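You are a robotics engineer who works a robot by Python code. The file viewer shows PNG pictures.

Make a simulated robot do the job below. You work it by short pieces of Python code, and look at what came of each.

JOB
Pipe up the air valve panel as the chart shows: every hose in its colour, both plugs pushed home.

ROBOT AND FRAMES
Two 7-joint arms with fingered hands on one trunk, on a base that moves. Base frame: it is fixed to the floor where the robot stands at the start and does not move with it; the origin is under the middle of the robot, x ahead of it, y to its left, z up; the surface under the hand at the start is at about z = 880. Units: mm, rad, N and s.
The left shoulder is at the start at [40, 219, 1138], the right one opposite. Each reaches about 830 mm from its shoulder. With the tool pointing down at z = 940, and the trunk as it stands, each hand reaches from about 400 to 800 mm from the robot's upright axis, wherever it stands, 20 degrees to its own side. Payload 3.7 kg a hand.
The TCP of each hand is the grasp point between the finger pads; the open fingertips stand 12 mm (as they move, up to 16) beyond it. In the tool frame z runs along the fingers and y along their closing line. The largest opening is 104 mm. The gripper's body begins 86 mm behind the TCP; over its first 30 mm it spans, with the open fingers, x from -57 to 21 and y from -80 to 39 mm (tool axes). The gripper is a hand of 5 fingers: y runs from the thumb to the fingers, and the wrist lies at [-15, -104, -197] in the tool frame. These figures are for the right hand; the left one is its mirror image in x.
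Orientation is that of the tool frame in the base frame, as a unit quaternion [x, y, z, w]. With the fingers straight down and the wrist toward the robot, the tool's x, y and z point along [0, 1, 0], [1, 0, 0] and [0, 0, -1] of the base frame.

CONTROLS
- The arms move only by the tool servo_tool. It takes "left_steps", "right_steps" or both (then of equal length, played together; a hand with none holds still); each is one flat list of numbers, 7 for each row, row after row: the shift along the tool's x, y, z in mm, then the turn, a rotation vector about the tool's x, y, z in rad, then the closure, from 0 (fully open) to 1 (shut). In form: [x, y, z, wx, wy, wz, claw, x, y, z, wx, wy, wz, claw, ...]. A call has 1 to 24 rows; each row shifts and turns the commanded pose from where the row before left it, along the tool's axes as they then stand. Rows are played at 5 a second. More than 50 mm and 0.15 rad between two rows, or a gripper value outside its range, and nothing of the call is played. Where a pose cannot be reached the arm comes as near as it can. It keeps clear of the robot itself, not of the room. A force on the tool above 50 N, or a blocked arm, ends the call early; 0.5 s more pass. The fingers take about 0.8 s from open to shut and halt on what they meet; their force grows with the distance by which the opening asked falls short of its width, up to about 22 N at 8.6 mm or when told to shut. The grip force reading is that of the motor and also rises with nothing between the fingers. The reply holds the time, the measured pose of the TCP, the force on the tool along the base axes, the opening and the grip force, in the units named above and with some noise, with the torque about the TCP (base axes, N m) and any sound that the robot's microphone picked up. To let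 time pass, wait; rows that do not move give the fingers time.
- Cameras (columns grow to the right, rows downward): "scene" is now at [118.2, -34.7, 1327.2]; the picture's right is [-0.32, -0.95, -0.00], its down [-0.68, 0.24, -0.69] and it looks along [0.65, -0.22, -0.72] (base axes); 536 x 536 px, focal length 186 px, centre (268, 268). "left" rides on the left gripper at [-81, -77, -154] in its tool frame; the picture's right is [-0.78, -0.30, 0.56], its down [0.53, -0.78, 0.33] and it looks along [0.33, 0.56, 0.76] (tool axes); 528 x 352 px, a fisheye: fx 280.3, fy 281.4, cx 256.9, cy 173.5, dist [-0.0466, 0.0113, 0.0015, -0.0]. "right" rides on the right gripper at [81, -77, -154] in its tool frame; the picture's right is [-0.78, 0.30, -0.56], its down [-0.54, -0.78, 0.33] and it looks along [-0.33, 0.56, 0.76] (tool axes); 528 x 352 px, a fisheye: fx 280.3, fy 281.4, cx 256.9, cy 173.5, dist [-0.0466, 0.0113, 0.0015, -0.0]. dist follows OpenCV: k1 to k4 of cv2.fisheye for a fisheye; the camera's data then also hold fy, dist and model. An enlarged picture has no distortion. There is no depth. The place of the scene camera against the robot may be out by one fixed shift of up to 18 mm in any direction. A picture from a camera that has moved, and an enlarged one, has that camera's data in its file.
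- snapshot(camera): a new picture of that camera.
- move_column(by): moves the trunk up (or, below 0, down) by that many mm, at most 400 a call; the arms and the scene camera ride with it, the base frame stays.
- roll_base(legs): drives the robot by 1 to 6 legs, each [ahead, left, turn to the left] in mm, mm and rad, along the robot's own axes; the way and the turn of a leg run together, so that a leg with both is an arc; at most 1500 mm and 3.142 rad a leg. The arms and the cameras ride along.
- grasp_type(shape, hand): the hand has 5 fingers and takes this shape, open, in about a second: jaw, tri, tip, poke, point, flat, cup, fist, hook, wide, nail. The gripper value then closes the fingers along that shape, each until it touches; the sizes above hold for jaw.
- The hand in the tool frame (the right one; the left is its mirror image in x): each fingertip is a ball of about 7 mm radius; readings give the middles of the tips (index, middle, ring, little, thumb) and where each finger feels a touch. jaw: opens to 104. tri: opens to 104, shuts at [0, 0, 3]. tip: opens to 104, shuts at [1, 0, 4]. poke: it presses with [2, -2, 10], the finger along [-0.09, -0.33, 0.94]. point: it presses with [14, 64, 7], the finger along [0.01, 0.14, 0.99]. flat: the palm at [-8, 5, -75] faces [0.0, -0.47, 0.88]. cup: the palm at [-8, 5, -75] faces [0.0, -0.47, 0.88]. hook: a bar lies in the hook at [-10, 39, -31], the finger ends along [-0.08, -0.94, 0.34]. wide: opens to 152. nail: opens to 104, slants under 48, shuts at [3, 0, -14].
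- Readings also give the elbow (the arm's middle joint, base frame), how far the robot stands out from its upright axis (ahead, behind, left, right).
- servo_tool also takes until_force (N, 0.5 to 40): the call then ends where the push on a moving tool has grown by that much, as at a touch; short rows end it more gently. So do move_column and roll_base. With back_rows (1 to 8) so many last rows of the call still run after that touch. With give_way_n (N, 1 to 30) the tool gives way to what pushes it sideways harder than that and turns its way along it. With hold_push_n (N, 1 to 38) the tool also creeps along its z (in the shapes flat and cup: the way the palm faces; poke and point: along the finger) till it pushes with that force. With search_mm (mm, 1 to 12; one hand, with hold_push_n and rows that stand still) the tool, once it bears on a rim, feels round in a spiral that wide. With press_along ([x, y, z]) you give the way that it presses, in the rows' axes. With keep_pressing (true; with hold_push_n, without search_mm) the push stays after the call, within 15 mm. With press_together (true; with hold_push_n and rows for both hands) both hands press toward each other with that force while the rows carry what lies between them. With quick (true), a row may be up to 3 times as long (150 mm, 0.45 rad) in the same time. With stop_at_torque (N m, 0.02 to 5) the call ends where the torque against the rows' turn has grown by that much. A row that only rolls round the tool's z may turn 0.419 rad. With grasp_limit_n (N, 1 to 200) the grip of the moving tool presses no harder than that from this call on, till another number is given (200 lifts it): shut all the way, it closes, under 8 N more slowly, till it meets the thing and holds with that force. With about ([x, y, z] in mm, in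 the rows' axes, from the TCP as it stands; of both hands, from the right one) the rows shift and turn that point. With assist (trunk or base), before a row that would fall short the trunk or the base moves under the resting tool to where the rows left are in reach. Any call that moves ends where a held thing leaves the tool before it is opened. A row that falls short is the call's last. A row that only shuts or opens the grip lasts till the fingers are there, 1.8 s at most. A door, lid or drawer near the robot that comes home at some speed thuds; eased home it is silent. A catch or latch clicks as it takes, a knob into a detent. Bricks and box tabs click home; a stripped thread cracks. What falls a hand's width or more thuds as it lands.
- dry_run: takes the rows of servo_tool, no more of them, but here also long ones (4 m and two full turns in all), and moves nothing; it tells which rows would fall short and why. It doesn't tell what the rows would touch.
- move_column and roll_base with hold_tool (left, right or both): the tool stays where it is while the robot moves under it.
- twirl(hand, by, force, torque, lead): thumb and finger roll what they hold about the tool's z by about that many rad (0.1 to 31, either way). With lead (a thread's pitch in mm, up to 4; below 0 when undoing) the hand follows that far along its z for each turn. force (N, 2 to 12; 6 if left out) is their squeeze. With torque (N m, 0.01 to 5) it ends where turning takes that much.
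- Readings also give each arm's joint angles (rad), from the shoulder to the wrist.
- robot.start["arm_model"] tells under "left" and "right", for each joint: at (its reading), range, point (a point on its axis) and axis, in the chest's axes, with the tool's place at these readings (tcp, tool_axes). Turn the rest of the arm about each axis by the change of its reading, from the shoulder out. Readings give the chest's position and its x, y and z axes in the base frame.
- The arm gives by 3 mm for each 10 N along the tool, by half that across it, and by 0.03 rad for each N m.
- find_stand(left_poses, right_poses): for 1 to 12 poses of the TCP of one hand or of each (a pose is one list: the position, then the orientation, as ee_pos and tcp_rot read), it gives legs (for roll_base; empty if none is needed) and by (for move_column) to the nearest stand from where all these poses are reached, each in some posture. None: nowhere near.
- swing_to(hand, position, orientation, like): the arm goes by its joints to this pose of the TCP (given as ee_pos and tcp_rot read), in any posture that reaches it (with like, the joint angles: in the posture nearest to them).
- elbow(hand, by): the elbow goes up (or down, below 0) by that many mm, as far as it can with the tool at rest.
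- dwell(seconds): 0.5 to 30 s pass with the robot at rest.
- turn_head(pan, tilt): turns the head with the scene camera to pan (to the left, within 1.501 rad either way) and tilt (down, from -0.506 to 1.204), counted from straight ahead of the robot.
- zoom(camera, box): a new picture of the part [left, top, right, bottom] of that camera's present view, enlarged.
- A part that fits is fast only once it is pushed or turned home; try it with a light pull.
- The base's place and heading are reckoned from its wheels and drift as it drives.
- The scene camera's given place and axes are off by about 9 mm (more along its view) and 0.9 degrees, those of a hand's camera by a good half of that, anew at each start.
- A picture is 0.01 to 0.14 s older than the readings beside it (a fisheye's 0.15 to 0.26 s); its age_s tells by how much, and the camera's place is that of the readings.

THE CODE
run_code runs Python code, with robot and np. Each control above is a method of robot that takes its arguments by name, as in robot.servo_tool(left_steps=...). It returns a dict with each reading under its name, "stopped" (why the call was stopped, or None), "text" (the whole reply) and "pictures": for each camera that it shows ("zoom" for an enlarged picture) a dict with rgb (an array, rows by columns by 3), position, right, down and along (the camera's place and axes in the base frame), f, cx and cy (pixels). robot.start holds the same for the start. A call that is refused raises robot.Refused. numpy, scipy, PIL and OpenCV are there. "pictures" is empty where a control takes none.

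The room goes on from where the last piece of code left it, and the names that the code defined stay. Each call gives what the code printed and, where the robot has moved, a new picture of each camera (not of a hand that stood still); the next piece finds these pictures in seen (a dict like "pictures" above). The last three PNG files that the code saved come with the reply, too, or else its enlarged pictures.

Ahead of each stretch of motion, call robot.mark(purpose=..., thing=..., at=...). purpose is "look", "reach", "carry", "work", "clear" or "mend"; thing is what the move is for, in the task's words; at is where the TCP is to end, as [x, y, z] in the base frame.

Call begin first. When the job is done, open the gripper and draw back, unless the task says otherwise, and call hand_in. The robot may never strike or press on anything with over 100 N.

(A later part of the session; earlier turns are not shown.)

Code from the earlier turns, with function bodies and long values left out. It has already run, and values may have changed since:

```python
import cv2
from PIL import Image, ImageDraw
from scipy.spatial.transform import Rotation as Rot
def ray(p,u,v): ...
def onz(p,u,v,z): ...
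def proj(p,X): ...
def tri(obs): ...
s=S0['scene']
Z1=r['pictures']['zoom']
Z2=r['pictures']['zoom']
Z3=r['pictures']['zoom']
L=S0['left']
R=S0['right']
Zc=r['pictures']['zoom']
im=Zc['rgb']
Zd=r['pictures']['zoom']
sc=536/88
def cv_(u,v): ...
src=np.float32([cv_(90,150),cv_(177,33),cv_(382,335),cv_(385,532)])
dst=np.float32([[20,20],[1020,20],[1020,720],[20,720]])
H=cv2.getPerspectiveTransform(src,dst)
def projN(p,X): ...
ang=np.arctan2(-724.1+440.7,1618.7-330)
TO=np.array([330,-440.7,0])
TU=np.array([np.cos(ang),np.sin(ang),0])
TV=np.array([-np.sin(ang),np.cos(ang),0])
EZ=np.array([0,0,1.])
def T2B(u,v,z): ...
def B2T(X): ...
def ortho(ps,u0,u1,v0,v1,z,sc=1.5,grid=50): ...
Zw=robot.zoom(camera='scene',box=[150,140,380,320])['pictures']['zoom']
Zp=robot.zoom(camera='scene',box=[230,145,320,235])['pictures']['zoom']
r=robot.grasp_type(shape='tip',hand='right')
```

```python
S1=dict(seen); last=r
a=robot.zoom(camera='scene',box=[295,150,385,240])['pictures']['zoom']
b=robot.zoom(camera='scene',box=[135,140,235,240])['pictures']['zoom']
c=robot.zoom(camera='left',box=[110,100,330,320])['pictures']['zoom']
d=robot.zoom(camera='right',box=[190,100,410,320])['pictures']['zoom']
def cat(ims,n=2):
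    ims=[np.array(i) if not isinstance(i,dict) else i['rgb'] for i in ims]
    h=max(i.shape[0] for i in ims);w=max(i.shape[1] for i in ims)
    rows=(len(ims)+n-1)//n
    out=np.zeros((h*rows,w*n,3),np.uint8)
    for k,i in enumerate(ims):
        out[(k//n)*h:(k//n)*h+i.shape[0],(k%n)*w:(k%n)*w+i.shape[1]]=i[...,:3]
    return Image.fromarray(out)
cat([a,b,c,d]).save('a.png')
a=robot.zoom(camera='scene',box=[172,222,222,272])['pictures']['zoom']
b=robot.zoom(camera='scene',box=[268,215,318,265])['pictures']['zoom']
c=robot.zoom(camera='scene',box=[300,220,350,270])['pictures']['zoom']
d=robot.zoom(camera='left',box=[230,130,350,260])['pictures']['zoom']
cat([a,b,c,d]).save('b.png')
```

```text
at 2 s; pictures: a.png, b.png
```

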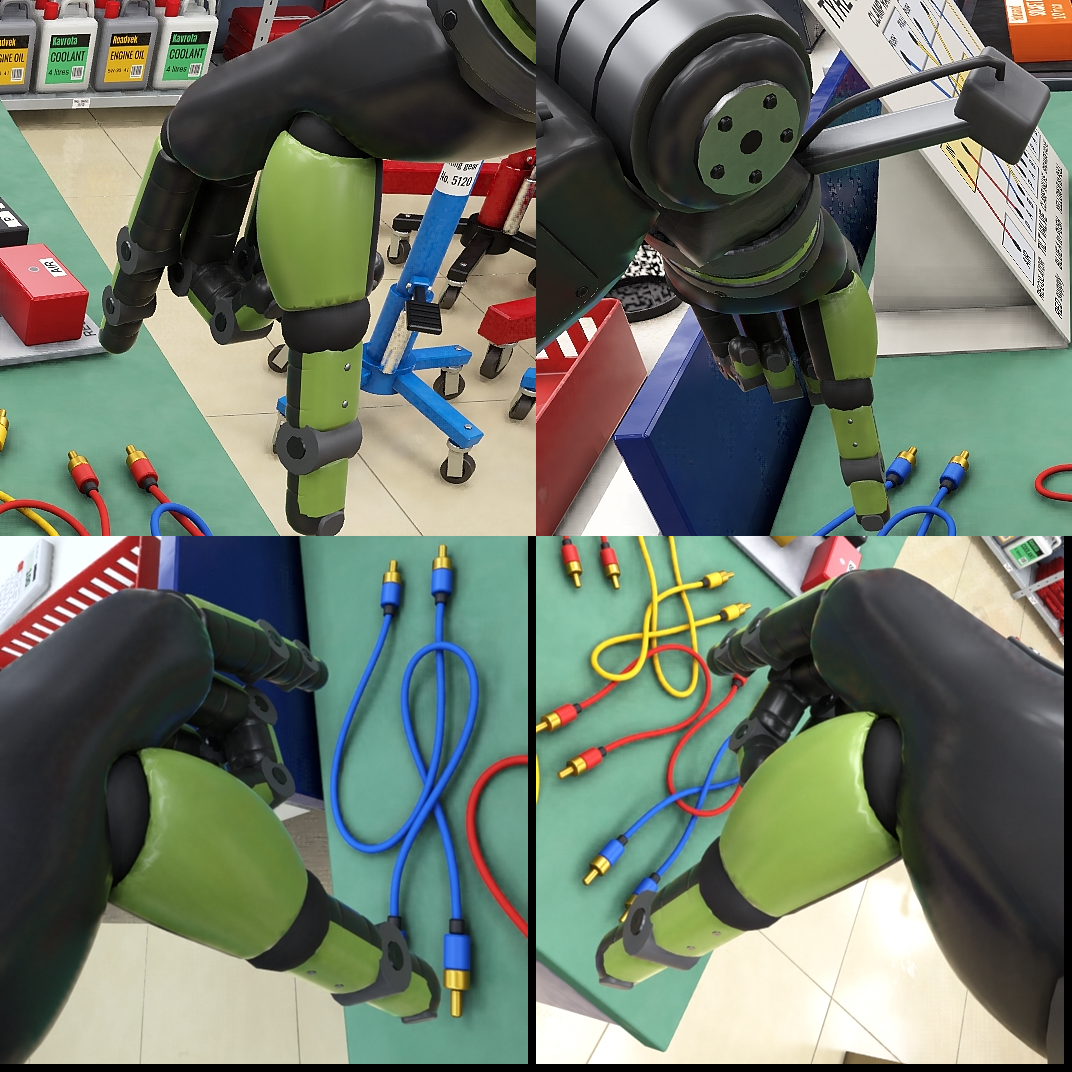

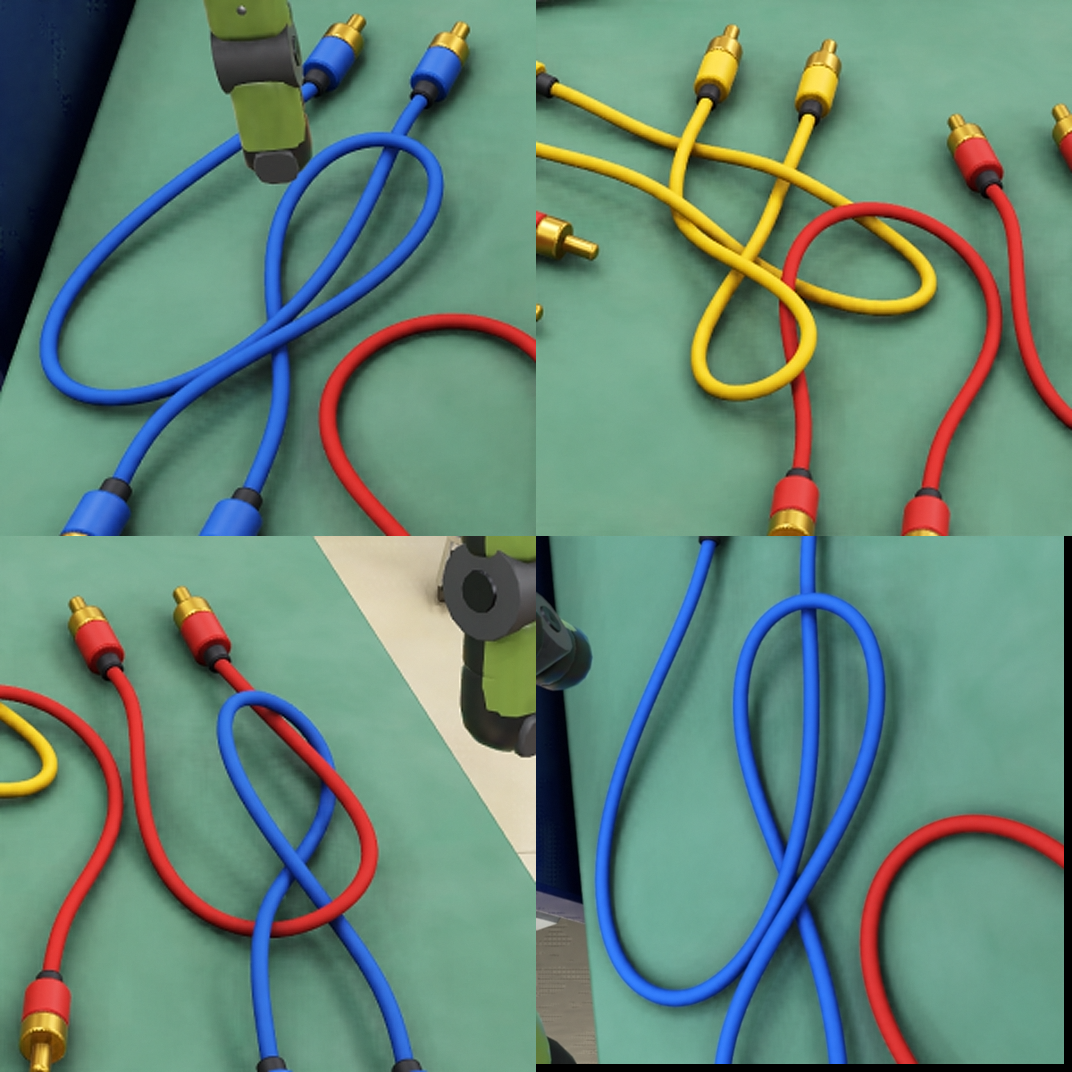

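```python
from scipy.optimize import least_squares
AM=robot.start['arm_model']
def rv(a,t):
    a=np.array(a,float);a=a/np.linalg.norm(a)
    K=np.array([[0,-a[2],a[1]],[a[2],0,-a[0]],[-a[1],a[0],0]])
    return np.eye(3)+np.sin(t)*K+(1-np.cos(t))*K@K
ARM={}
for h in ('left','right'):
    m=AM[h]
    ax=np.array(m['axis'],float);ax/=np.linalg.norm(ax,axis=1)[:,None]
    Ks=np.array([[[0,-a[2],a[1]],[a[2],0,-a[0]],[-a[1],a[0],0]] for a in ax])
    ARM[h]=dict(at=np.array(m['at']),rng=np.array(m['range']),pt=np.array(m['point'],float),ax=ax,K=Ks,K2=Ks@Ks,tcp=np.array(m['tcp'],float),R=Rot.from_matrix(np.array(m['tool_axes']).T).as_matrix())
def fk(h,q):
    A=ARM[h];Rr=np.eye(3);t=np.zeros(3);P=np.zeros((7,3));Ax=np.zeros((7,3))
    dq=q-A['at']
    for i in range(7):
        P[i]=Rr@A['pt'][i]+t;Ax[i]=Rr@A['ax'][i]
        Ri=np.eye(3)+np.sin(dq[i])*A['K'][i]+(1-np.cos(dq[i]))*A['K2'][i]
        Rr=Rr@Ri;t=P[i]-Rr@A['pt'][i]
    return Rr@A['tcp']+t,Rr@A['R'],P,Ax
def logR(M):
    c=np.clip((np.trace(M)-1)/2,-1,1);th=np.arccos(c)
    v=np.array([M[2,1]-M[1,2],M[0,2]-M[2,0],M[1,0]-M[0,1]])/2
    if th<1e-6: return v
    if th>3.1: return Rot.from_matrix(M).as_rotvec()
    return v*th/np.sin(th)
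def ik(h,p,Rm,q0,it=60,center=0.0,qref=None):
    A=ARM[h];q=np.array(q0,float);lo=A['rng'][:,0]+.03;hi=A['rng'][:,1]-.03
    mid=(lo+hi)/2;half=(hi-lo)/2
    for k in range(it):
        x,Rr,P,Ax=fk(h,q)
        e=np.r_[(p-x)/300,logR(Rm@Rr.T)]
        J=np.vstack([np.cross(Ax,x-P).T/300,Ax.T])
        Ji=J.T@np.linalg.inv(J@J.T+1e-3*np.eye(6))
        dq=Ji@e
        if center and k<it-8:
            g=-((q-mid)/half)**3/half
            if qref is not None: g=g+0.3*(qref-q)
            dq+=center*(np.eye(7)-Ji@J)@g
        n=np.abs(dq).max()
        if n>.4:dq*=.4/n
        q=np.clip(q+dq,lo,hi)
        if n<1e-4:break
    x,Rr,P,Ax=fk(h,q)
    return q,np.linalg.norm(p-x),np.linalg.norm(logR(Rm@Rr.T))
def margin(h,q):
    A=ARM[h];return min((q-A['rng'][:,0]).min(),(A['rng'][:,1]-q).min())
def Rz(a): return rv([0,0,1],a)
def chest(r):
    return np.array(r['chest position'],float),np.array(r['chest axes'],float).T
def pose(r,h): return np.array(r[h+'_ee_pos'],float),Rot.from_quat(r[h+'_tcp_rot']).as_matrix()
for h in ('left','right'):
    c,Cm=chest(last);x,Rr,P,Ax=fk(h,np.array(last[h+'_joint angles']))
    print(h,c+Cm@x,last[h+'_ee_pos'],c+Cm@P[3],last[h+'_elbow'])
SG={'right':1,'left':-1}
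def pvec(h,psi): # plug axis (to the pin) in tool frame; psi>0 toward little finger side
    return np.array([-SG[h]*np.sin(psi),0,np.cos(psi)])
def R_from(h,psi,pw,yw):
    pt=pvec(h,psi);yt=np.array([0,1.,0]);pw=np.array(pw,float);pw/=np.linalg.norm(pw)
    yw=np.array(yw,float);yw=yw-pw*(yw@pw);yw/=np.linalg.norm(yw)
    return np.c_[pw,yw,np.cross(pw,yw)]@np.c_[pt,yt,np.cross(pt,yt)].T
def R_pick(h,d,psi=np.radians(45)):
    d=np.array([d[0],d[1],0.]);d/=np.linalg.norm(d)
    return R_from(h,psi,d,SG[h]*np.cross(EZ,d))
def R_ins(h,yaw,psi=np.radians(45)): # yaw: direction of tool y (thumb->index) in base frame
    return R_from(h,psi,-EZ,[np.cos(yaw),np.sin(yaw),0])
QN={'left':np.array([0.5,0.6,-0.6,1.6,0.5,-0.5,0.5]),'right':np.array([0.5,0.6,0.6,1.6,-0.5,0.5,-0.5])}
rng=np.random.default_rng(0)
def sols(h,p,Rm,n=14):
    out=[];A=ARM[h]
    for k in range(n):
        q0=A['rng'][:,0]+(A['rng'][:,1]-A['rng'][:,0])*rng.uniform(.15,.85,7)
        q,e,er=ik(h,p,Rm,q0,it=70,center=.3)
        if e<1 and er<.01 and not any(np.abs(q-o).max()<.3 for o in out): out.append(q)
    return sorted(out,key=lambda q:-margin(h,q))
def stand(u,v,hd,z=1136.5):
    c=T2B(u,v,z);return c,Rz(ang+np.radians(hd))
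def test(h,st,p,Rm,n=14,show=3):
    c,Cm=st
    ss=sols(h,Cm.T@(p-c),Cm.T@Rm,n)
    for q in ss[:show]:
        print('  ',h,np.array2string(q,precision=2),'m%.2f'%margin(h,q),'elbow',fk(h,q)[2][3])
    if not ss: print('  ',h,'none')
    return ss
for h in ('left','right'):
    for q in ([0,0,0,0,0,0,0],[0,0,0,1.57,0,0,0]):
        x,Rr,P,Ax=fk(h,np.array(q,float));print(h,q,x,P[3],P[5],np.array2string(Rr.T,precision=2).replace('\n',''))
d=0.4*TU+0.9*TV
for st in [(0,-330,66),(120,-330,90)]:
    print(st)
    test('left',stand(*st),T2B(88,355,890),R_pick('left',d))
    test('right',stand(*st),T2B(126,338,890),R_pick('right',d))
print('insert')
st=stand(800,-330,98)
for yw in (98,68,38,8):
    print(yw);test('left',st,T2B(830,140,950),R_ins('left',ang+np.radians(yw)))
for yw in (98,143,188,218):
    print(yw);test('right',st,T2B(820,300,950),R_ins('right',ang+np.radians(yw)))
```

```text
left [ 586.4    4.  1031.7] [588.2, 3.7, 1032.0] [ 355.4  256.7 1112.2] [355.2, 259.6, 1112.5]
right [ 374.4 -260.6 1116.8] [375.9, -262.7, 1117.0] [  31.8 -439.5 1366.4] [30.5, -440.0, 1368.3]
left [0, 0, 0, 0, 0, 0, 0] [   4.2  204.5 -829.9] [  58.7  220.2 -316.7] [  39.2  219.8 -609.6] [[ 0.   1.  -0. ] [ 0.8 -0.  -0.6] [-0.6 -0.  -0.8]]
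left [0, 0, 0, 1.57, 0, 0, 0] [ 572.   205.  -371.7] [  58.7  220.2 -316.7] [ 351.6  220.1 -336.5] [[ 0.   1.  -0. ] [ 0.6  0.   0.8] [ 0.8 -0.  -0.6]]
right [0, 0, 0, 0, 0, 0, 0] [   4.3 -203.8 -829.6] [  58.7 -218.2 -316.3] [  39.2 -218.5 -609.1] [[-0.   1.  -0. ] [ 0.8 -0.  -0.6] [-0.6 -0.  -0.8]]
right [0, 0, 0, 1.57, 0, 0, 0] [ 571.9 -203.1 -371.1] [  58.7 -218.2 -316.3] [ 351.5 -218.1 -336. ] [[-0.   1.  -0. ] [ 0.6  0.   0.8] [ 0.8 -0.  -0.6]]
(0, -330, 66)
   left [ 1.    0.68 -0.9   1.3   1.51 -0.82 -1.56] m1.09 elbow [ 260.8  408.8 -126.3]
   left [ 0.95  0.65 -0.8   1.3  -1.7   0.88  1.57] m1.05 elbow [ 259.5  400.5 -139.8]
   left [ 0.84  0.52 -0.51  1.3   1.26 -1.04 -1.61] m0.93 elbow [ 257.8  370.7 -173.4]
   right [ 1.28 -0.09 -1.35  0.86 -2.1   0.6   2.29] m0.31 elbow [ 340.2 -169.2  -85.6]
   right [ 1.23 -0.11 -1.24  0.86  0.97 -0.64 -0.9 ] m0.30 elbow [ 335.7 -165.4  -98.1]
   right [ 1.75 -0.27 -2.52  0.86 -0.17  0.07  1.59] m0.05 elbow [ 338.4 -120.8   39.6]
(120, -330, 90)
   left [ 1.27  0.27 -1.19  0.76 -1.17  0.95  1.04] m0.67 elbow [337.  287.6 -84.6]
   left [ 1.18  0.22 -0.92  0.76  1.71 -1.05 -2.07] m0.63 elbow [ 332.5  275.6 -106.2]
   left [ 1.65 -0.34  2.33  0.76  1.98  1.28  0.23] m0.06 elbow [341.7 127.1  11.4]
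   right [ 1.31  0.28 -1.47  1.31  0.59 -0.8  -0.09] m0.69 elbow [ 338.1 -287.8  -77.9]
   right [ 1.11  0.24 -1.15  1.31  0.49 -0.91 -0.33] m0.64 elbow [ 322.3 -274.  -129.9]
   right [ 0.99  0.17 -0.94  1.31 -2.73  0.97  2.66] m0.13 elbow [ 309.1 -255.2 -161.2]
insert
98
   left [ 0.89  0.34 -1.02  2.    0.53 -1.22  1.59] m0.51 elbow [ 282.1  309.7 -182.8]
   left [ 1.28  0.47 -1.45  2.   -2.55  0.99 -1.17] m0.31 elbow [318.9 345.1 -81.3]
   left [ 2.21  0.04 -2.51  2.    0.04 -0.55 -2.78] m0.06 elbow [302.3 222.3 177.2]
68
   left [ 1.35  0.49 -1.47  1.7   1.49 -0.63  0.89] m0.81 elbow [320.8 352.5 -60.8]
   left [ 1.05  0.41 -1.07  1.7   1.3  -0.93  0.82] m0.81 elbow [ 302.2  329.8 -138.7]
   left [ 1.28  0.48 -1.38  1.7  -1.69  0.69 -2.26] m0.74 elbow [317.4 350.1 -78.6]
38
   left [ 1.17  0.21 -1.04  1.2   1.84 -1.24  0.01] m0.61 elbow [ 330.7  269.2 -113.9]
   left [ 1.61  0.26 -1.85  1.2  -0.46  0.88  2.81] m0.19 elbow [349.4 284.8   6.9]
   left [ 1.9   0.08 -2.43  1.2  -2.78 -0.86 -0.81] m0.08 elbow [343.5 233.9  87.7]
8
   left none
98
   right [ 0.96  0.61 -0.75  1.45  1.22 -0.95  0.78] m1.01 elbow [ 266.8 -387.2 -140.6]
   right [ 1.19  0.73 -1.17  1.45 -1.72  0.71 -2.28] m0.72 elbow [ 271.4 -416.9  -82.5]
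   right [ 2.   -0.35  2.52  1.45 -1.06 -1.12 -1.05] m0.04 elbow [ 319.9 -119.7  110.7]
143
   right none
188
   right none
218
   right none
at 2 s; pictures: none, as the robot has not moved
```

```python
st=stand(800,-330,98,1200)
for yw in (98,143,188,218):
    print(yw);test('left',st,T2B(830,140,950),R_ins('left',ang+np.radians(yw)),show=2)
for yw in (98,53,8,-22):
    print(yw);test('right',st,T2B(820,300,950),R_ins('right',ang+np.radians(yw)),show=2)
# rough correction of scene camera against hand cameras, from plug tips on the table
def corr(p,x):
    q=dict(p);M=np.c_[p['right'],p['down'],p['along']];U_,_,Vt=np.linalg.svd(M);M=U_@Vt
    q['position']=np.array(p['position'])+M@x[:3];M=M@Rot.from_rotvec(x[3:6]).as_matrix()
    q['right'],q['down'],q['along']=M.T;return q
def o2T(px,py,u0=-30,v1=670,sc=1.6): return T2B(u0+px/sc,v1-py/sc,886)
pts=[((217,191),(179,208),(193,203)),((130,406),(97,419),(109,412)),((244,449),(208,462),(220,454)),((304,479),(267,494),(279,486)),((443,612),(407,628),(413,617)),((495,651),(459,666),(464,655)),((681,540),(641,558),(648,549)),((729,587),(690,607),(696,597)),((701,276),(662,296),(666,290)),((718,210),(678,230),(683,225)),((128,872),None,(103,871)),((208,769),None,(183,769)),((764,571),(738,591),(742,581))]
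obs=[]
for i,(a,b,c) in enumerate(pts):
    obs.append((i,0,s,proj(s,o2T(*a))))
    if b: obs.append((i,1,L,proj(L,o2T(*b))))
    obs.append((i,2,R,proj(R,o2T(*c))))
def res(x):
    cs=x[:18].reshape(3,6);zt=x[18];XY=x[19:].reshape(-1,2);o=[]
    for i,k,p,uv in obs: o+=list((proj(corr(p,cs[k]),[*XY[i],zt])-uv)/(0.3 if k==0 else .8))
    for k in range(3):
        o+=list(cs[k,:3]/(7 if k==0 else 3.5))+list(cs[k,3:]/(0.009 if k==0 else .0055))
    o.append((zt-888)/10)
    return np.array(o)
x0=np.r_[np.zeros(18),888,np.array([o2T(*p[2])[:2] for p in pts]).ravel()]
so=least_squares(res,x0,x_scale=np.r_[[1,1,1,.002,.002,.002]*3,np.ones(len(x0)-18)])
CS=so.x[:18].reshape(3,6);print(np.array2string(CS,precision=4),so.x[18],np.sqrt(np.mean(so.fun**2)))
ports=dict(AIR=((421,299),(327,423)),IN=((314,302),(268,351)),M1=((293,272),(283,320)),M2=((245,207),(312,252)),M3=((212,162),(337,207)),P1=((378,251),(345,372)),A1=((363,234),(352,353)),PUSH1=((183,272),(221,243)),PULL1=((163,234),(245,203)))
for n,(a,b) in ports.items():
    X,e=tri([(corr(Zp,CS[0]),*a),(corr(Z3,CS[2]),*b)]);print(n,B2T(X),e)
```

```text
98
   left [ 0.73  0.34 -1.02  1.94  0.42 -1.09  1.53] m0.58 elbow [ 249.3  309.6 -219.8]
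   left [ 0.96  0.43 -1.3   1.94 -2.71  0.98 -1.35] m0.16 elbow [ 284.6  336.3 -163.5]
143
   left [ 1.65 -0.05 -2.05  1.88 -2.51  1.59  0.07] m0.35 elbow [353.8 186.4  16.1]
   left [ 0.39 -0.16 -0.95  1.88 -0.56 -1.64  1.85] m0.25 elbow [ 168.3  155.1 -282.1]
188
   left none
218
   left none
98
   right [ 0.84  0.57 -0.73  1.38  1.2  -0.85  0.67] m0.97 elbow [ 253.4 -377.8 -169.6]
   right [ 1.02  0.68 -1.07  1.38 -1.78  0.66 -2.39] m0.61 elbow [ 262.6 -404.5 -124.7]
53
   right [ 0.59  0.28 -0.55  1.72  0.   -1.27  1.66] m0.68 elbow [ 224.8 -294.8 -244.6]
   right [ 1.27  0.63 -1.56  1.72 -2.81  1.14 -0.69] m0.06 elbow [ 293.4 -389.7  -78.7]
8
   right [ 1.64  0.11 -2.1   1.37 -2.22  1.61  0.1 ] m0.40 elbow [ 355.2 -236.4   14. ]
   right [ 0.69 -0.13 -0.57  1.37 -0.69 -1.74  2.18] m0.27 elbow [ 251.4 -164.9 -228.9]
-22
   right [ 1.5  -0.2  -2.04  0.68 -2.03  1.84  0.1 ] m0.17 elbow [ 344.2 -137.6  -30.1]
   right [ 1.01 -0.35 -0.51  0.68 -0.72 -1.94  2.69] m0.05 elbow [ 297.4 -100.7 -141. ]
[[-0.1788  7.8777  3.1606  0.0008  0.0113 -0.    ]
 [-0.0281 -0.8768  1.1537 -0.0019 -0.0012  0.0008]
 [ 0.8016  0.0972 -1.2235  0.0004 -0.001  -0.0023]] 897.4428937098907 0.41722314732111515
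AIR [516.8  95.2 930.9] [0.9, 0.9]
IN [521.  179.  930.4] [1.0, 1.0]
M1 [584.  185.1 926.7] [0.9, 0.9]
M2 [726.8 205.6 925. ] [0.5, 0.5]
M3 [909.2 215.4 902.5] [0.9, 0.9]
P1 [632.1 101.3 918.5] [2.9, 2.9]
A1 [686.9 102.2 910.7] [3.0, 3.0]
PUSH1 [578.2 275.2 932.4] [1.9, 1.9]
PULL1 [651.8 286.3 935.7] [0.7, 0.7]
at 2 s; pictures: none, as the robot has not moved
```

```python
def base(r):
    x,y,h=r['robot x, y, heading'];return np.array([x,y,0.]),h
def leg(p0,h0,p1,h1):
    d=Rz(-h0)@(p1-p0);t=h1-h0
    if abs(t)>1e-4: d=Rz(-t/2)@d*(t/2)/np.sin(t/2)
    return [float(d[0]),float(d[1]),float(t)]
def legs_to(r,wps):
    p,h=base(r);out=[]
    for u,v,hd in wps:
        p1=T2B(u,v,0);h1=ang+np.radians(hd);out.append(leg(p,h,p1,h1));p,h=p1,h1
    return out
def brief(r,hs=('left','right')):
    p,h=base(r);print('t',r['t'],'stopped',r['stopped'],'base T',B2T(p)[:2],'hd %.1f'%np.degrees(h-ang),'chest z',r['chest position'][2])
    for k in hs:
        print(' ',k,'T',B2T(r[k+'_ee_pos']),'F',r[k+'_ft_force'],'w',r[k+'_grip_width'],'ff',r[k+'_finger_force'],'q',np.array2string(np.array(r[k+'_joint angles']),precision=2))
lg=legs_to(last,[(-335,-265,45),(50,-340,72)]);print(lg)
robot.mark(purpose='reach',thing='yellow hose',at=list(T2B(230,220,1032)))
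last=robot.roll_base(legs=lg);print(last['text']);brief(last)
last=robot.turn_head(pan=-0.25,tilt=0.72)
```

```text
[[-230.8693251597361, -593.5032568947685, 0.5699322373625435], [138.49181345664576, -370.8759667507479, 0.4712388980384691]]
t: 7.9
left_ee_pos: [587.3, -258.5, 1031.5]
left_tcp_rot: [0.249, 0.968, -0.001, 0.0]
left_ft_force: [-0.4, 0.4, 0.4]
left_torque: [-0.04, 0.0, -0.01]
left_grip_width: 98.4
left_finger_force: 0.0
left_shape: tip
left_fingertips: [[0.2, 58.3, 3.0], [9.0, -3.5, -47.1], [25.3, -7.1, -54.8], [36.9, -7.6, -61.9], [-0.1, -60.3, 2.5]]
left_joint angles: [1.461, 0.18, -1.096, 1.403, 0.787, -1.679, 0.993]
left_elbow: [251.0, -337.7, 1111.0]
right_ee_pos: [716.5, -572.9, 1117.2]
right_tcp_rot: [0.249, 0.969, 0.0, -0.001]
right_ft_force: [0.0, 0.0, 0.9]
right_torque: [-0.01, 0.01, 0.01]
right_grip_width: 98.3
right_finger_force: 0.0
right_shape: tip
right_fingertips: [[-0.3, 57.5, 2.2], [-9.4, -2.9, -46.7], [-25.5, -7.1, -57.2], [-37.5, -7.8, -60.7], [0.4, -60.1, 2.1]]
right_joint angles: [0.127, 2.361, 0.253, 2.272, -1.222, 0.864, -2.257]
right_elbow: [710.2, -961.1, 1366.9]
trunk travel left (down, up): [-375.0, 96.0]
robot x, y, heading: [313.2, -772.8, 1.07]
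stands out: [653.0, 360.0, 333.0, 516.0]
chest position: [310.6, -774.0, 1137.6]
chest axes: [[0.4839, 0.8751, -0.001], [-0.8751, 0.4839, -0.0002], [0.0003, 0.001, 1.0]]
head pan, tilt: [-0.332, 0.806]
t 7.9 stopped None base T [  54.9 -328. ] hd 73.7 chest z 1137.6
  left T [ 212.2  233.2 1031.5] F [-0.4, 0.4, 0.4] w 98.4 ff 0.0 q [ 1.46  0.18 -1.1   1.4   0.79 -1.68  0.99]
  right T [ 405.9  -46.1 1117.2] F [0.0, 0.0, 0.9] w 98.3 ff 0.0 q [ 0.13  2.36  0.25  2.27 -1.22  0.86 -2.26]
at 9 s; pictures: scene, right, left
```

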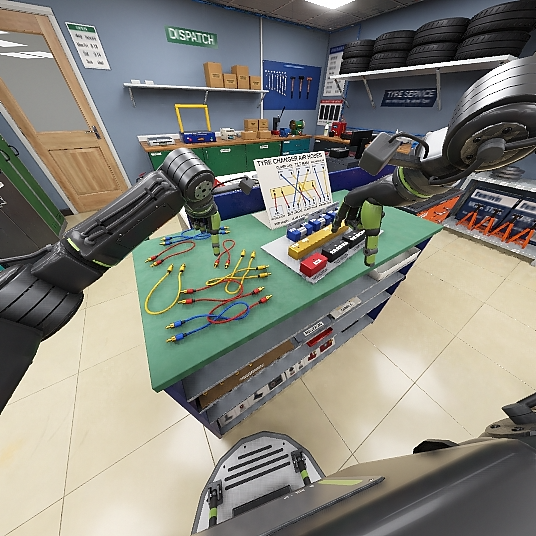

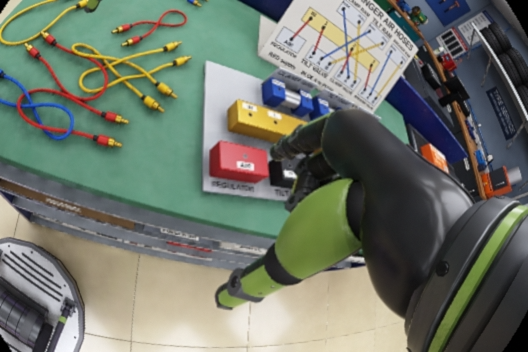

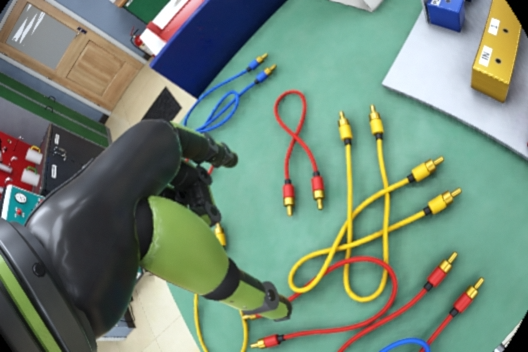

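```python
S2=dict(seen)
Zc2=robot.zoom(camera='scene',box=[250,145,338,233])['pictures']['zoom']
Zp2=robot.zoom(camera='scene',box=[275,198,365,288])['pictures']['zoom']
Zr2=robot.zoom(camera='right',box=[190,40,350,200])['pictures']['zoom']
Zr3=robot.zoom(camera='right',box=[270,0,410,130])['pictures']['zoom']
cat([Zc2,Zp2,Zr2,Zr3]).save('a.png')
Zh1=robot.zoom(camera='scene',box=[135,235,235,335])['pictures']['zoom']
Zh2=robot.zoom(camera='scene',box=[180,235,280,335])['pictures']['zoom']
Zh3=robot.zoom(camera='scene',box=[130,190,330,390])['pictures']['zoom']
ortho([corr(z,CS[0]) for z in (Zh3,Zh1,Zh2)],-30,600,-30,670,897,sc=1.6).save('b.png')
ortho([corr(S2['right'],CS[2]),corr(S2['left'],CS[1])],-30,600,-30,670,897,sc=1.6).save('c.png')
```

```text
at 9 s; pictures: a.png, b.png, c.png
```

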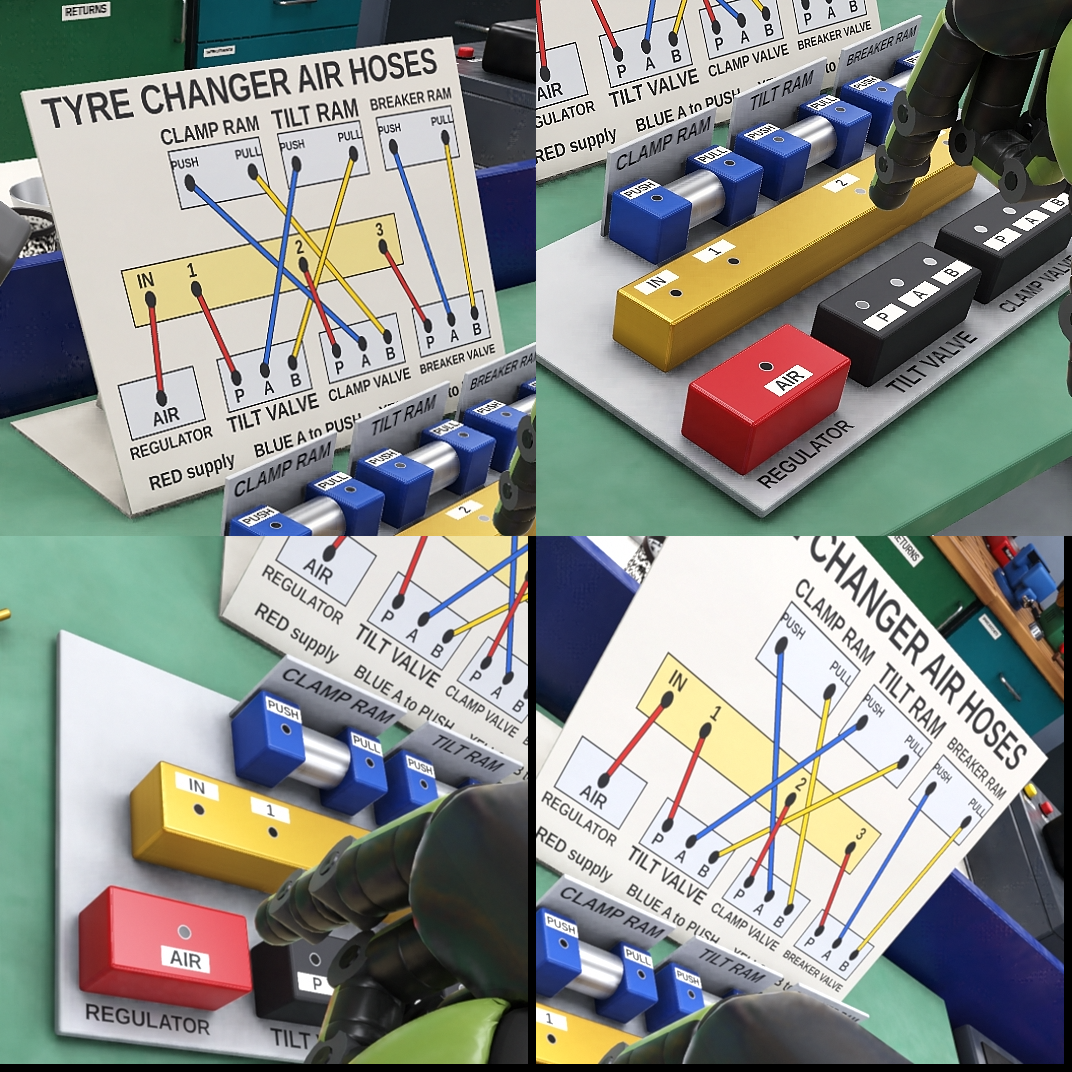

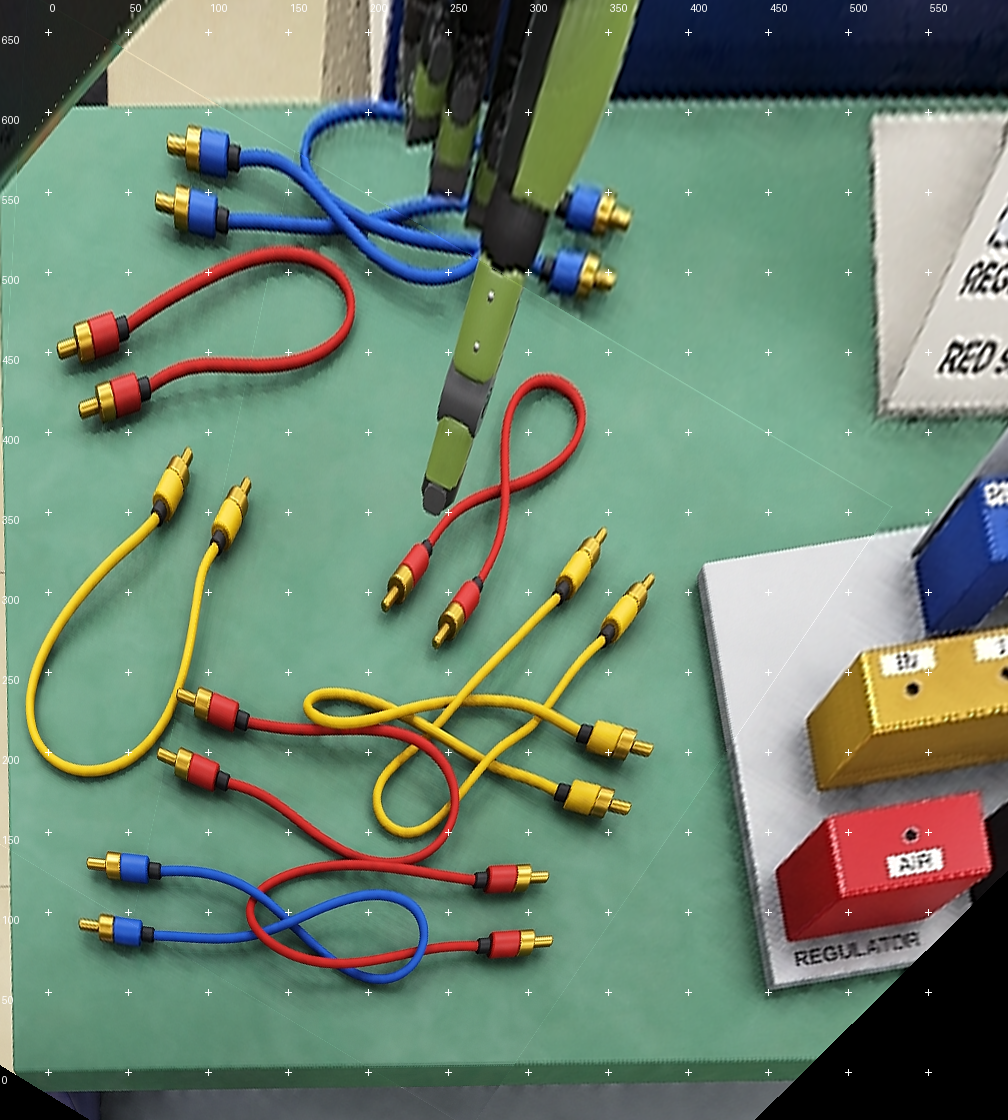

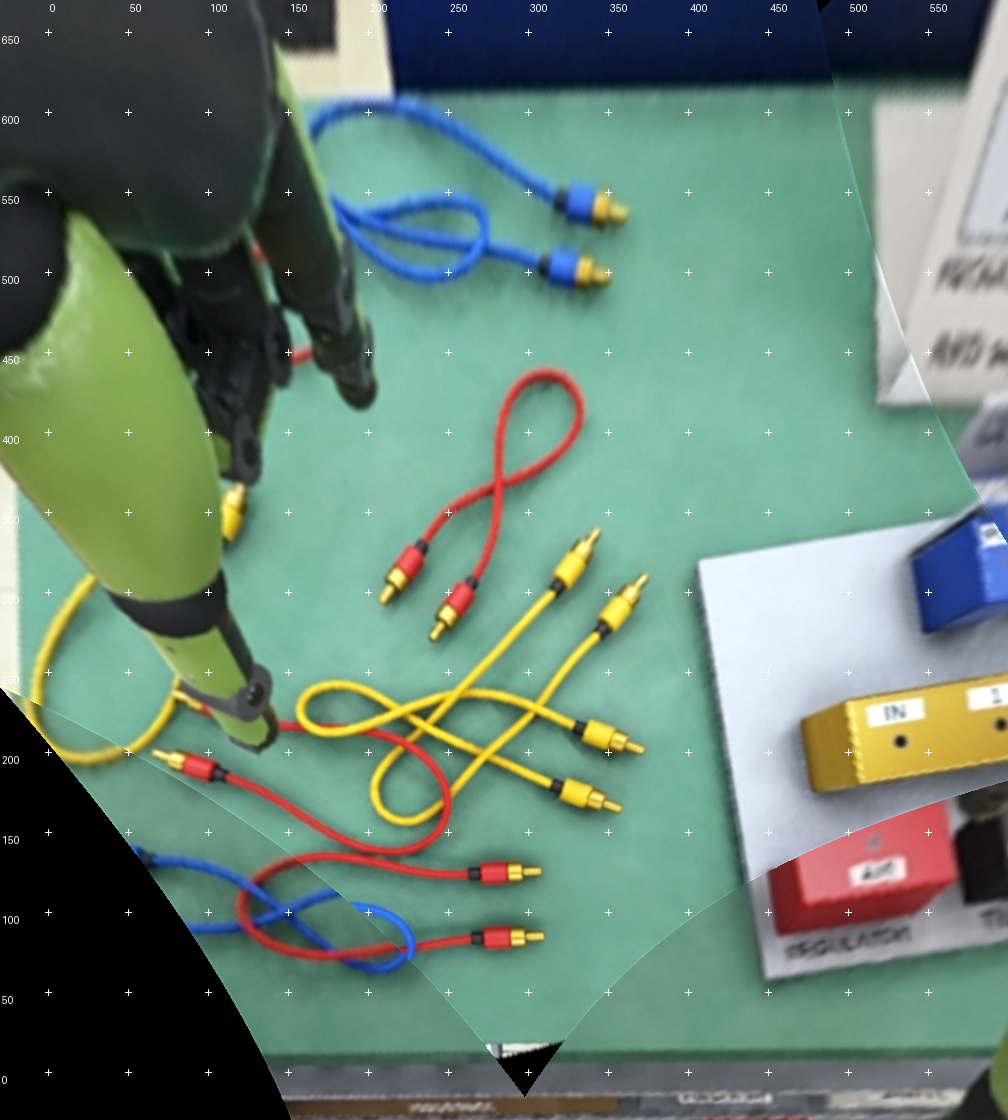

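```python
CI={'scene':0,'left':1,'right':2}
OBS=[]
def add(name,p,cam,stn,uv,sig): OBS.append((name,{k:v for k,v in p.items() if k!='rgb'},CI[cam],stn,np.array(uv,float),sig))
def addo(d,p,cam,stn,z,c,sig):
    for n,(px,py) in d.items():
        X=T2B(-30+px/1.6,670-py/1.6,z);add(n,p,cam,stn,proj(corr(p,c),X),sig)
z6=np.zeros(6)
addo(dict(tB1b=(217,191),tRUb=(130,406),tY1a=(244,449),tY1b=(304,479),tRsa=(443,612),tRsb=(495,651),tY2a=(681,540),tY2b=(729,587),tB2b=(701,276),tB2a=(718,210),tB3a=(128,872),tR3b=(208,769),cFL=(764,571),tY3a=(731,773),tY3b=(704,833),tR4a=(608,891),tR4b=(612,961)),s,'scene',0,886,z6,.4)
nm=['tB1b','tRUb','tY1a','tY1b','tRsa','tRsb','tY2a','tY2b','tB2b','tB2a','tB3a','tR3b','cFL']
addo({n:p[1] for n,p in zip(nm,pts) if p[1]},L,'left',0,886,z6,.9)
addo({n:p[2] for n,p in zip(nm,pts) if p[2]},R,'right',0,886,z6,.9)
addo(dict(tY1a=(191,449),tY1b=(249,478),tRsa=(384,609),tRsb=(436,646),tY2a=(604,528),tY2b=(652,574),tY3a=(653,749),tY3b=(630,808),tR4a=(549,877),tR4b=(552,941),tR3b=(158,753),tB3a=(87,862),tB2a=(631,219),tB2b=(615,280),tB1b=(155,202),tRUb=(80,410),cFL=(704,566)),S2['scene'],'scene',1,897,CS[0],.4)
addo(dict(tRsa=(382,603),tRsb=(432,639),tY2a=(598,529),tY2b=(646,574),tY3a=(644,749),tY3b=(621,808),tR4a=(541,871),tR4b=(545,936),tB2a=(627,213),tB2b=(610,282),cFL=(699,561),IN=(900,741)),S2['left'],'left',1,897,CS[1],.9)
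addo(dict(tR3b=(152,753)),S2['right'],'right',1,897,CS[2],.9)
for n,uv in dict(AIR=(421,299),IN=(314,302),M1=(293,272),M2=(245,207),M3=(212,162),P1=(378,251),A1=(363,234),PUSH1=(183,272),PULL1=(163,234),PUSH2=(148,207),PULL2=(131,177),PUSH3=(118,155),PULL3=(104,129)).items(): add(n,Zp,'scene',0,uv,1)
for n,uv in dict(AIR=(327,423),IN=(268,351),M1=(283,320),M2=(312,252),PUSH1=(221,243),PULL1=(245,203)).items(): add(n,Z3,'right',0,uv,1.5)
for n,uv in dict(AIR=(230,367),IN=(140,293),M1=(198,261),M2=(324,191),P1=(326,304),A1=(361,282),B1=(394,261),P2=(444,228),A2=(473,211),PUSH1=(121,198),PULL1=(194,164),PUSH2=(243,140),PULL2=(304,111),PUSH3=(346,91)).items(): add(n,Zp2,'scene',1,uv,1)
for n,uv in dict(AIR=(184,396),IN=(199,274),M1=(273,296),P1=(315,423),PUSH1=(286,193),PULL1=(370,227),PUSH2=(421,249)).items(): add(n,Zr2,'right',1,uv,1.5)
def shift(p,o): # odometry correction of a stand: about the table origin
    q=dict(p);M=Rz(o[2]);q['position']=M@(np.array(p['position'])-TO)+TO+[o[0],o[1],0]
    for k in('right','down','along'):q[k]=M@np.array(p[k])
    return q
def BA(OBS,ref,CS0,zprior=None,verbose=True):
    names=sorted({o[0] for o in OBS});stns=sorted({o[3] for o in OBS})
    X0=[]
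    for n in names:
        o=[o for o in OBS if o[0]==n][-1];X0.append(onz(o[1],*o[4],895 if n[0] in 'tc' else 930))
    ni={n:i for i,n in enumerate(names)};si={n:i for i,n in enumerate(stns)};k0=20+3*len(stns)
    groups={}
    for o in OBS: groups.setdefault((o[2],o[3],tuple(np.round(o[1]['position'],2)),o[1]['f'],o[1]['cx'],o[1]['cy']),[]).append(o)
    G=[(g[0][1],g[0][2],g[0][3],np.array([ni[o[0]] for o in g]),np.array([o[4] for o in g]),np.array([o[5] for o in g])[:,None]) for g in groups.values()]
    ist=np.array([n[0]=='t' for n in names]);ish=np.array([n[0].isupper() for n in names])
    def res(x):
        cs=x[:18].reshape(3,6);od=x[20:k0].reshape(-1,3);X=x[k0:].reshape(-1,3);o=[]
        for p,c,st,idx,uv,sg in G: o.append(((projN(shift(corr(p,cs[c]),od[si[st]]),X[idx])-uv)/sg).ravel())
        for k in range(3): o.append(cs[k,:3]/(7 if k==0 else 3.5));o.append(cs[k,3:]/(0.009 if k==0 else .0055))
        for st in stns: o.append(od[si[st]]/(np.array([.01,.01,1e-5]) if st==ref else np.array([40,40,.04])))
        o.append((X[ist,2]-x[18])/.5);o.append((X[ish,2]-x[19])/4)
        o.append([(x[18]-(zprior[0] if zprior else 888))/(zprior[1] if zprior else 15)])
        return np.concatenate(o)
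    x0=np.r_[CS0.ravel(),895,930,np.zeros(3*len(stns)),np.ravel(X0)]
    so=least_squares(res,x0,x_scale=np.r_[[1,1,1,.002,.002,.002]*3,1,1,[1,1,.002]*len(stns),np.ones(3*len(names))],loss='soft_l1',f_scale=1.5,max_nfev=40)
    x=so.x;X=x[k0:].reshape(-1,3)
    if verbose: print('rms',np.sqrt(np.mean(so.fun**2)),'ztip',x[18],'zhole',x[19]);print(np.array2string(x[:18].reshape(3,6),precision=4));print(np.array2string(x[20:k0].reshape(-1,3),precision=4))
    return x[:18].reshape(3,6),{n:X[i] for n,i in ni.items()},dict(zip(stns,x[20:k0].reshape(-1,3)))
CS1,LM,OD=BA(OBS,1,CS)
for n,X in LM.items(): print(n,B2T(X))
```

```text
rms 0.7030983321182696 ztip 915.8753480677345 zhole 952.7183879675998
[[-8.9295  1.2258 19.2381  0.0038  0.0212  0.0074]
 [-0.1949 -1.863  -4.162  -0.002   0.003   0.0084]
 [ 0.1655 -5.0148  1.7428 -0.0001 -0.0031  0.0046]]
[[  7.3984 -10.0547   0.0223]
 [ -0.       0.      -0.    ]]
A1 [606.9 130.5 951.9]
A2 [730.2 149.  952.7]
AIR [485.1 111.2 952.5]
B1 [640.7 135.5 952.7]
IN [487.3 189.7 952.7]
M1 [538.2 197.3 953. ]
M2 [667.  217.9 952.4]
M3 [770.8 235.1 952.7]
P1 [572.  125.4 952.2]
P2 [697.3 144.9 952.7]
PULL1 [616.8 290.5 953.3]
PULL2 [740.9 309.2 952.8]
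PULL3 [865.2 328.2 952.7]
PUSH1 [544.9 280.2 953.1]
PUSH2 [669.1 298.5 953.5]
PUSH3 [794.6 318.  952.6]
cFL [403.  306.2 913. ]
tB1b [ 79.8 519.4 915.9]
tB2a [361.8 510.1 916. ]
tB2b [352.4 472.5 916. ]
tB3a [ 35.  133.  915.6]
tR3b [ 78.1 193.6 916.1]
tR4a [307.5 122.1 915.7]
tR4b [309.5  83.5 915.8]
tRUb [ 34.  398.1 915.7]
tRsa [213.1 281.9 915.5]
tRsb [243.1 260.3 915.5]
tY1a [ 98.5 374.5 915.8]
tY1b [132.6 357.  915.8]
tY2a [343.2 324.3 916.2]
tY2b [371.2 297.4 916.1]
tY3a [369.3 194.  916.1]
tY3b [355.4 159.4 916.1]
at 9 s; pictures: none, as the robot has not moved
```

```python
def unit(v): v=np.array(v,float);return v/np.linalg.norm(v)
def cl(w): return float(np.clip(1-w/104.,0,1))
CL={'left':0.,'right':0.}
def interp(p0,R0,c0,wps,step=40,rstep=.13,n=None,ease=True):
    # wps: list of (p,R,c); returns poses at even pace along the polyline, corners kept
    out=[]
    for k,(p,Rm,c) in enumerate(wps):
        p=np.array(p,float);w=logR(R0.T@Rm)
        m=max(1,int(np.ceil(max(np.linalg.norm(p-p0)/step,np.linalg.norm(w)/rstep)-1e-6)))
        if n is not None: m=max(m,n[k])
        for i in range(1,m+1):
            t=i/m;out.append((p0+(p-p0)*t,R0@Rot.from_rotvec(w*t).as_matrix(),c0+(c-c0)*t))
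        p0,R0,c0=p,Rm,c
    return out
def torows(p0,R0,ps):
    rows=[]
    for p,Rm,c in ps:
        rows.append([*(R0.T@(p-p0)),*logR(R0.T@Rm),float(np.clip(c,0,1))]);p0,R0=p,Rm
    return rows
def nrows(h,wps,step=40,rstep=.13):
    p0,R0=pose(last,h);o=[]
    for p,Rm,c in wps:
        o.append(max(1,int(np.ceil(max(np.linalg.norm(p-p0)/step,np.linalg.norm(logR(R0.T@Rm))/rstep)-1e-6))));p0,R0=np.array(p,float),Rm
    return o
def plan(left=None,right=None,step=40,rstep=.13,n=None):
    W={h:w for h,w in(('left',left),('right',right)) if w}
    if len(W)==2 and len(left)==len(right):
        m=np.maximum(nrows('left',left,step,rstep),nrows('right',right,step,rstep))
        n=list(m if n is None else np.maximum(m,n))
    P={h:interp(*pose(last,h),CL[h],w,step,rstep,n) for h,w in W.items()}
    N=max(len(p) for p in P.values())
    for h in P: P[h]+=[P[h][-1]]*(N-len(P[h]))
    return P
def flat(rows): return [float(x) for r in rows for x in r]
def dry(P):
    kw={h+'_steps':flat(torows(*pose(last,h),ps)[:24]) for h,ps in P.items()}
    r=robot.dry_run(**kw);print('DRY',len(list(P.values())[0]),'rows:',r['text'][:700]);return r
def extra(r):
    known=('t:','left_','right_','trunk travel','robot x','stands out','chest ','head pan','at ')
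    return [l for l in r['text'].split('\n') if not l.startswith(known)]
def run(P,**kw):
    global last
    rows={h:torows(*pose(last,h),ps) for h,ps in P.items()};N=len(list(rows.values())[0])
    for i in range(0,N,24):
        last=robot.servo_tool(**{h+'_steps':flat(r[i:i+24]) for h,r in rows.items()},**kw)
        for h in rows: CL[h]=rows[h][min(N,i+24)-1][6]
        if extra(last): print('  >>',extra(last))
        if last['stopped']: break
    for h,ps in P.items():
        p,Rm=pose(last,h);print('  ',h,'err',p-ps[-1][0],'rot %.3f'%np.linalg.norm(logR(Rm.T@ps[-1][1])))
    return last
def track(h,ps,r=None):
    r=r or last;c,Cm=chest(r);q=np.array(r[h+'_joint angles']);mm=9;me=0
    for p,Rm,_ in ps:
        q,e,er=ik(h,Cm.T@(p-c),Cm.T@Rm,q,it=20,center=.1);mm=min(mm,margin(h,q));me=max(me,e)
    print('  track',h,'end',np.array2string(q,precision=2),'min margin %.2f maxerr %.1f'%(mm,me));return q
def CAMP(h): return np.array([81.*SG[h],-77,-154])
dY=unit(0.42*TU+0.9*TV)
gA=LM['tY1a']-30*dY;gB=LM['tY1b']-30*dY
preA=gA+75*EZ-25*dY
PL=plan(left=[(preA,R_pick('left',dY),cl(34))]);dry(PL);track('left',PL['left'])
c,Cm=chest(last)
preB=gB+150*EZ-40*dY+150*np.cross(dY,EZ)
ss=test('right',(c,Cm),preB,R_pick('right',dY),n=25,show=8)
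qB=ik('right',Cm.T@(preB-c),Cm.T@R_pick('right',dY),np.array([1.1,.3,-1.1,1.3,.8,-.8,-.5]),center=.05)[0];print(qB)
q0=np.array(last['right_joint angles'])
for t in np.linspace(0,1,9):
    x,Rr,P,Ax=fk('right',q0+(qB-q0)*t);print(B2T(c+Cm@x),B2T(c+Cm@(x+Rr@CAMP('right'))),B2T(c+Cm@P[3]))
```

```text
DRY 15 rows: every row is in reach
left fingertips at the last pose, as now bent (base frame): [[518.0, -175.0, 990.0], [452.0, -160.0, 1031.0], [453.0, -153.0, 1048.0], [454.0, -150.0, 1062.0], [425.0, -103.0, 990.0]]
  track left end [ 1.25  0.76 -1.05  1.43  1.69 -0.93 -1.5 ] min margin 0.43 maxerr 0.0
   right [ 1.43  0.48 -1.12  1.71  1.01 -1.11 -0.49] m0.80 elbow [ 326.8 -347.   -31. ]
   right [ 1.43  0.48 -1.13  1.71 -2.13  1.11  2.65] m0.35 elbow [ 326.7 -347.4  -30.3]
   right [ 2.33  0.31 -2.37  1.71  1.34 -0.24  0.06] m0.19 elbow [ 269.2 -302.5  202.1]
   right [ 2.39  0.25 -2.46  1.71 -1.84  0.15 -2.97] m0.03 elbow [ 261.5 -285.3  216.8]
[ 1.4  0.5 -1.1  1.7  1.  -1.1 -0.5]
[ 408.   -47.1 1116.8] [ 308.7  -97.7 1271.1] [ 482.  -426.  1366.6]
[ 377.3  -11.2 1178.7] [ 387.4  -97.8 1347.8] [ 523.9 -457.7 1303.9]
[ 399.    15.4 1270.4] [ 500.5 -110.1 1371.1] [ 556.6 -462.6 1233.1]
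[ 471.    34.5 1332.1] [ 600.  -105.  1322.1] [ 578.5 -439.5 1164.5]
[ 547.4   71.3 1327.9] [ 636.7  -64.3 1228.7] [ 587.7 -391.4 1107.8]
[ 570.1  138.5 1267.8] [ 592.3   -1.8 1141.2] [ 582.8 -325.  1070.5]
[ 508.7  213.2 1188.4] [ 486.5   49.2 1094.4] [ 562.5 -249.7 1056.8]
[ 380.9  252.4 1118.4] [ 358.4   65.3 1092.2] [ 526.7 -175.7 1066.8]
[ 238.9  230.1 1065.8] [ 238.4   47.  1117.5] [ 476.1 -112.8 1096.8]
at 9 s; pictures: scene
```

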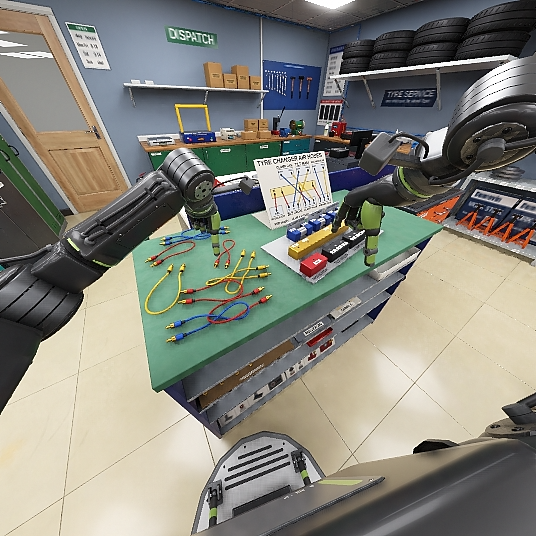

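```python
def quat(Rm): return [float(x) for x in Rot.from_matrix(Rm).as_quat()]
def fl(v): return [float(x) for x in v]
robot.mark(purpose='reach',thing='yellow hose, first plug',at=fl(preA))
run(PL)
robot.mark(purpose='reach',thing='yellow hose, second plug',at=fl(preB))
last=robot.swing_to(hand='right',position=fl(preB),orientation=quat(R_pick('right',dY)),like=fl(qB));print(extra(last));brief(last)
```

```text
>> ["left joints allow a turn about the tool's z of: [2.618, -3.142]"]
   left err [-1.7 -1.8  0.3] rot 0.005
[]
t 18.6 stopped None base T [  55.  -327.9] hd 73.7 chest z 1140.1
  left T [ 72.2 324.  992.3] F [1.2, 1.2, -0.4] w 36.2 ff 0.0 q [ 1.25  0.78 -1.06  1.46  1.7  -0.92 -1.49]
  right T [ 239.6  230.9 1066.3] F [0.9, 0.0, -0.5] w 98.3 ff 0.1 q [ 1.39  0.47 -1.07  1.72  0.99 -1.15 -0.51]
at 19 s; pictures: scene, right, left
```

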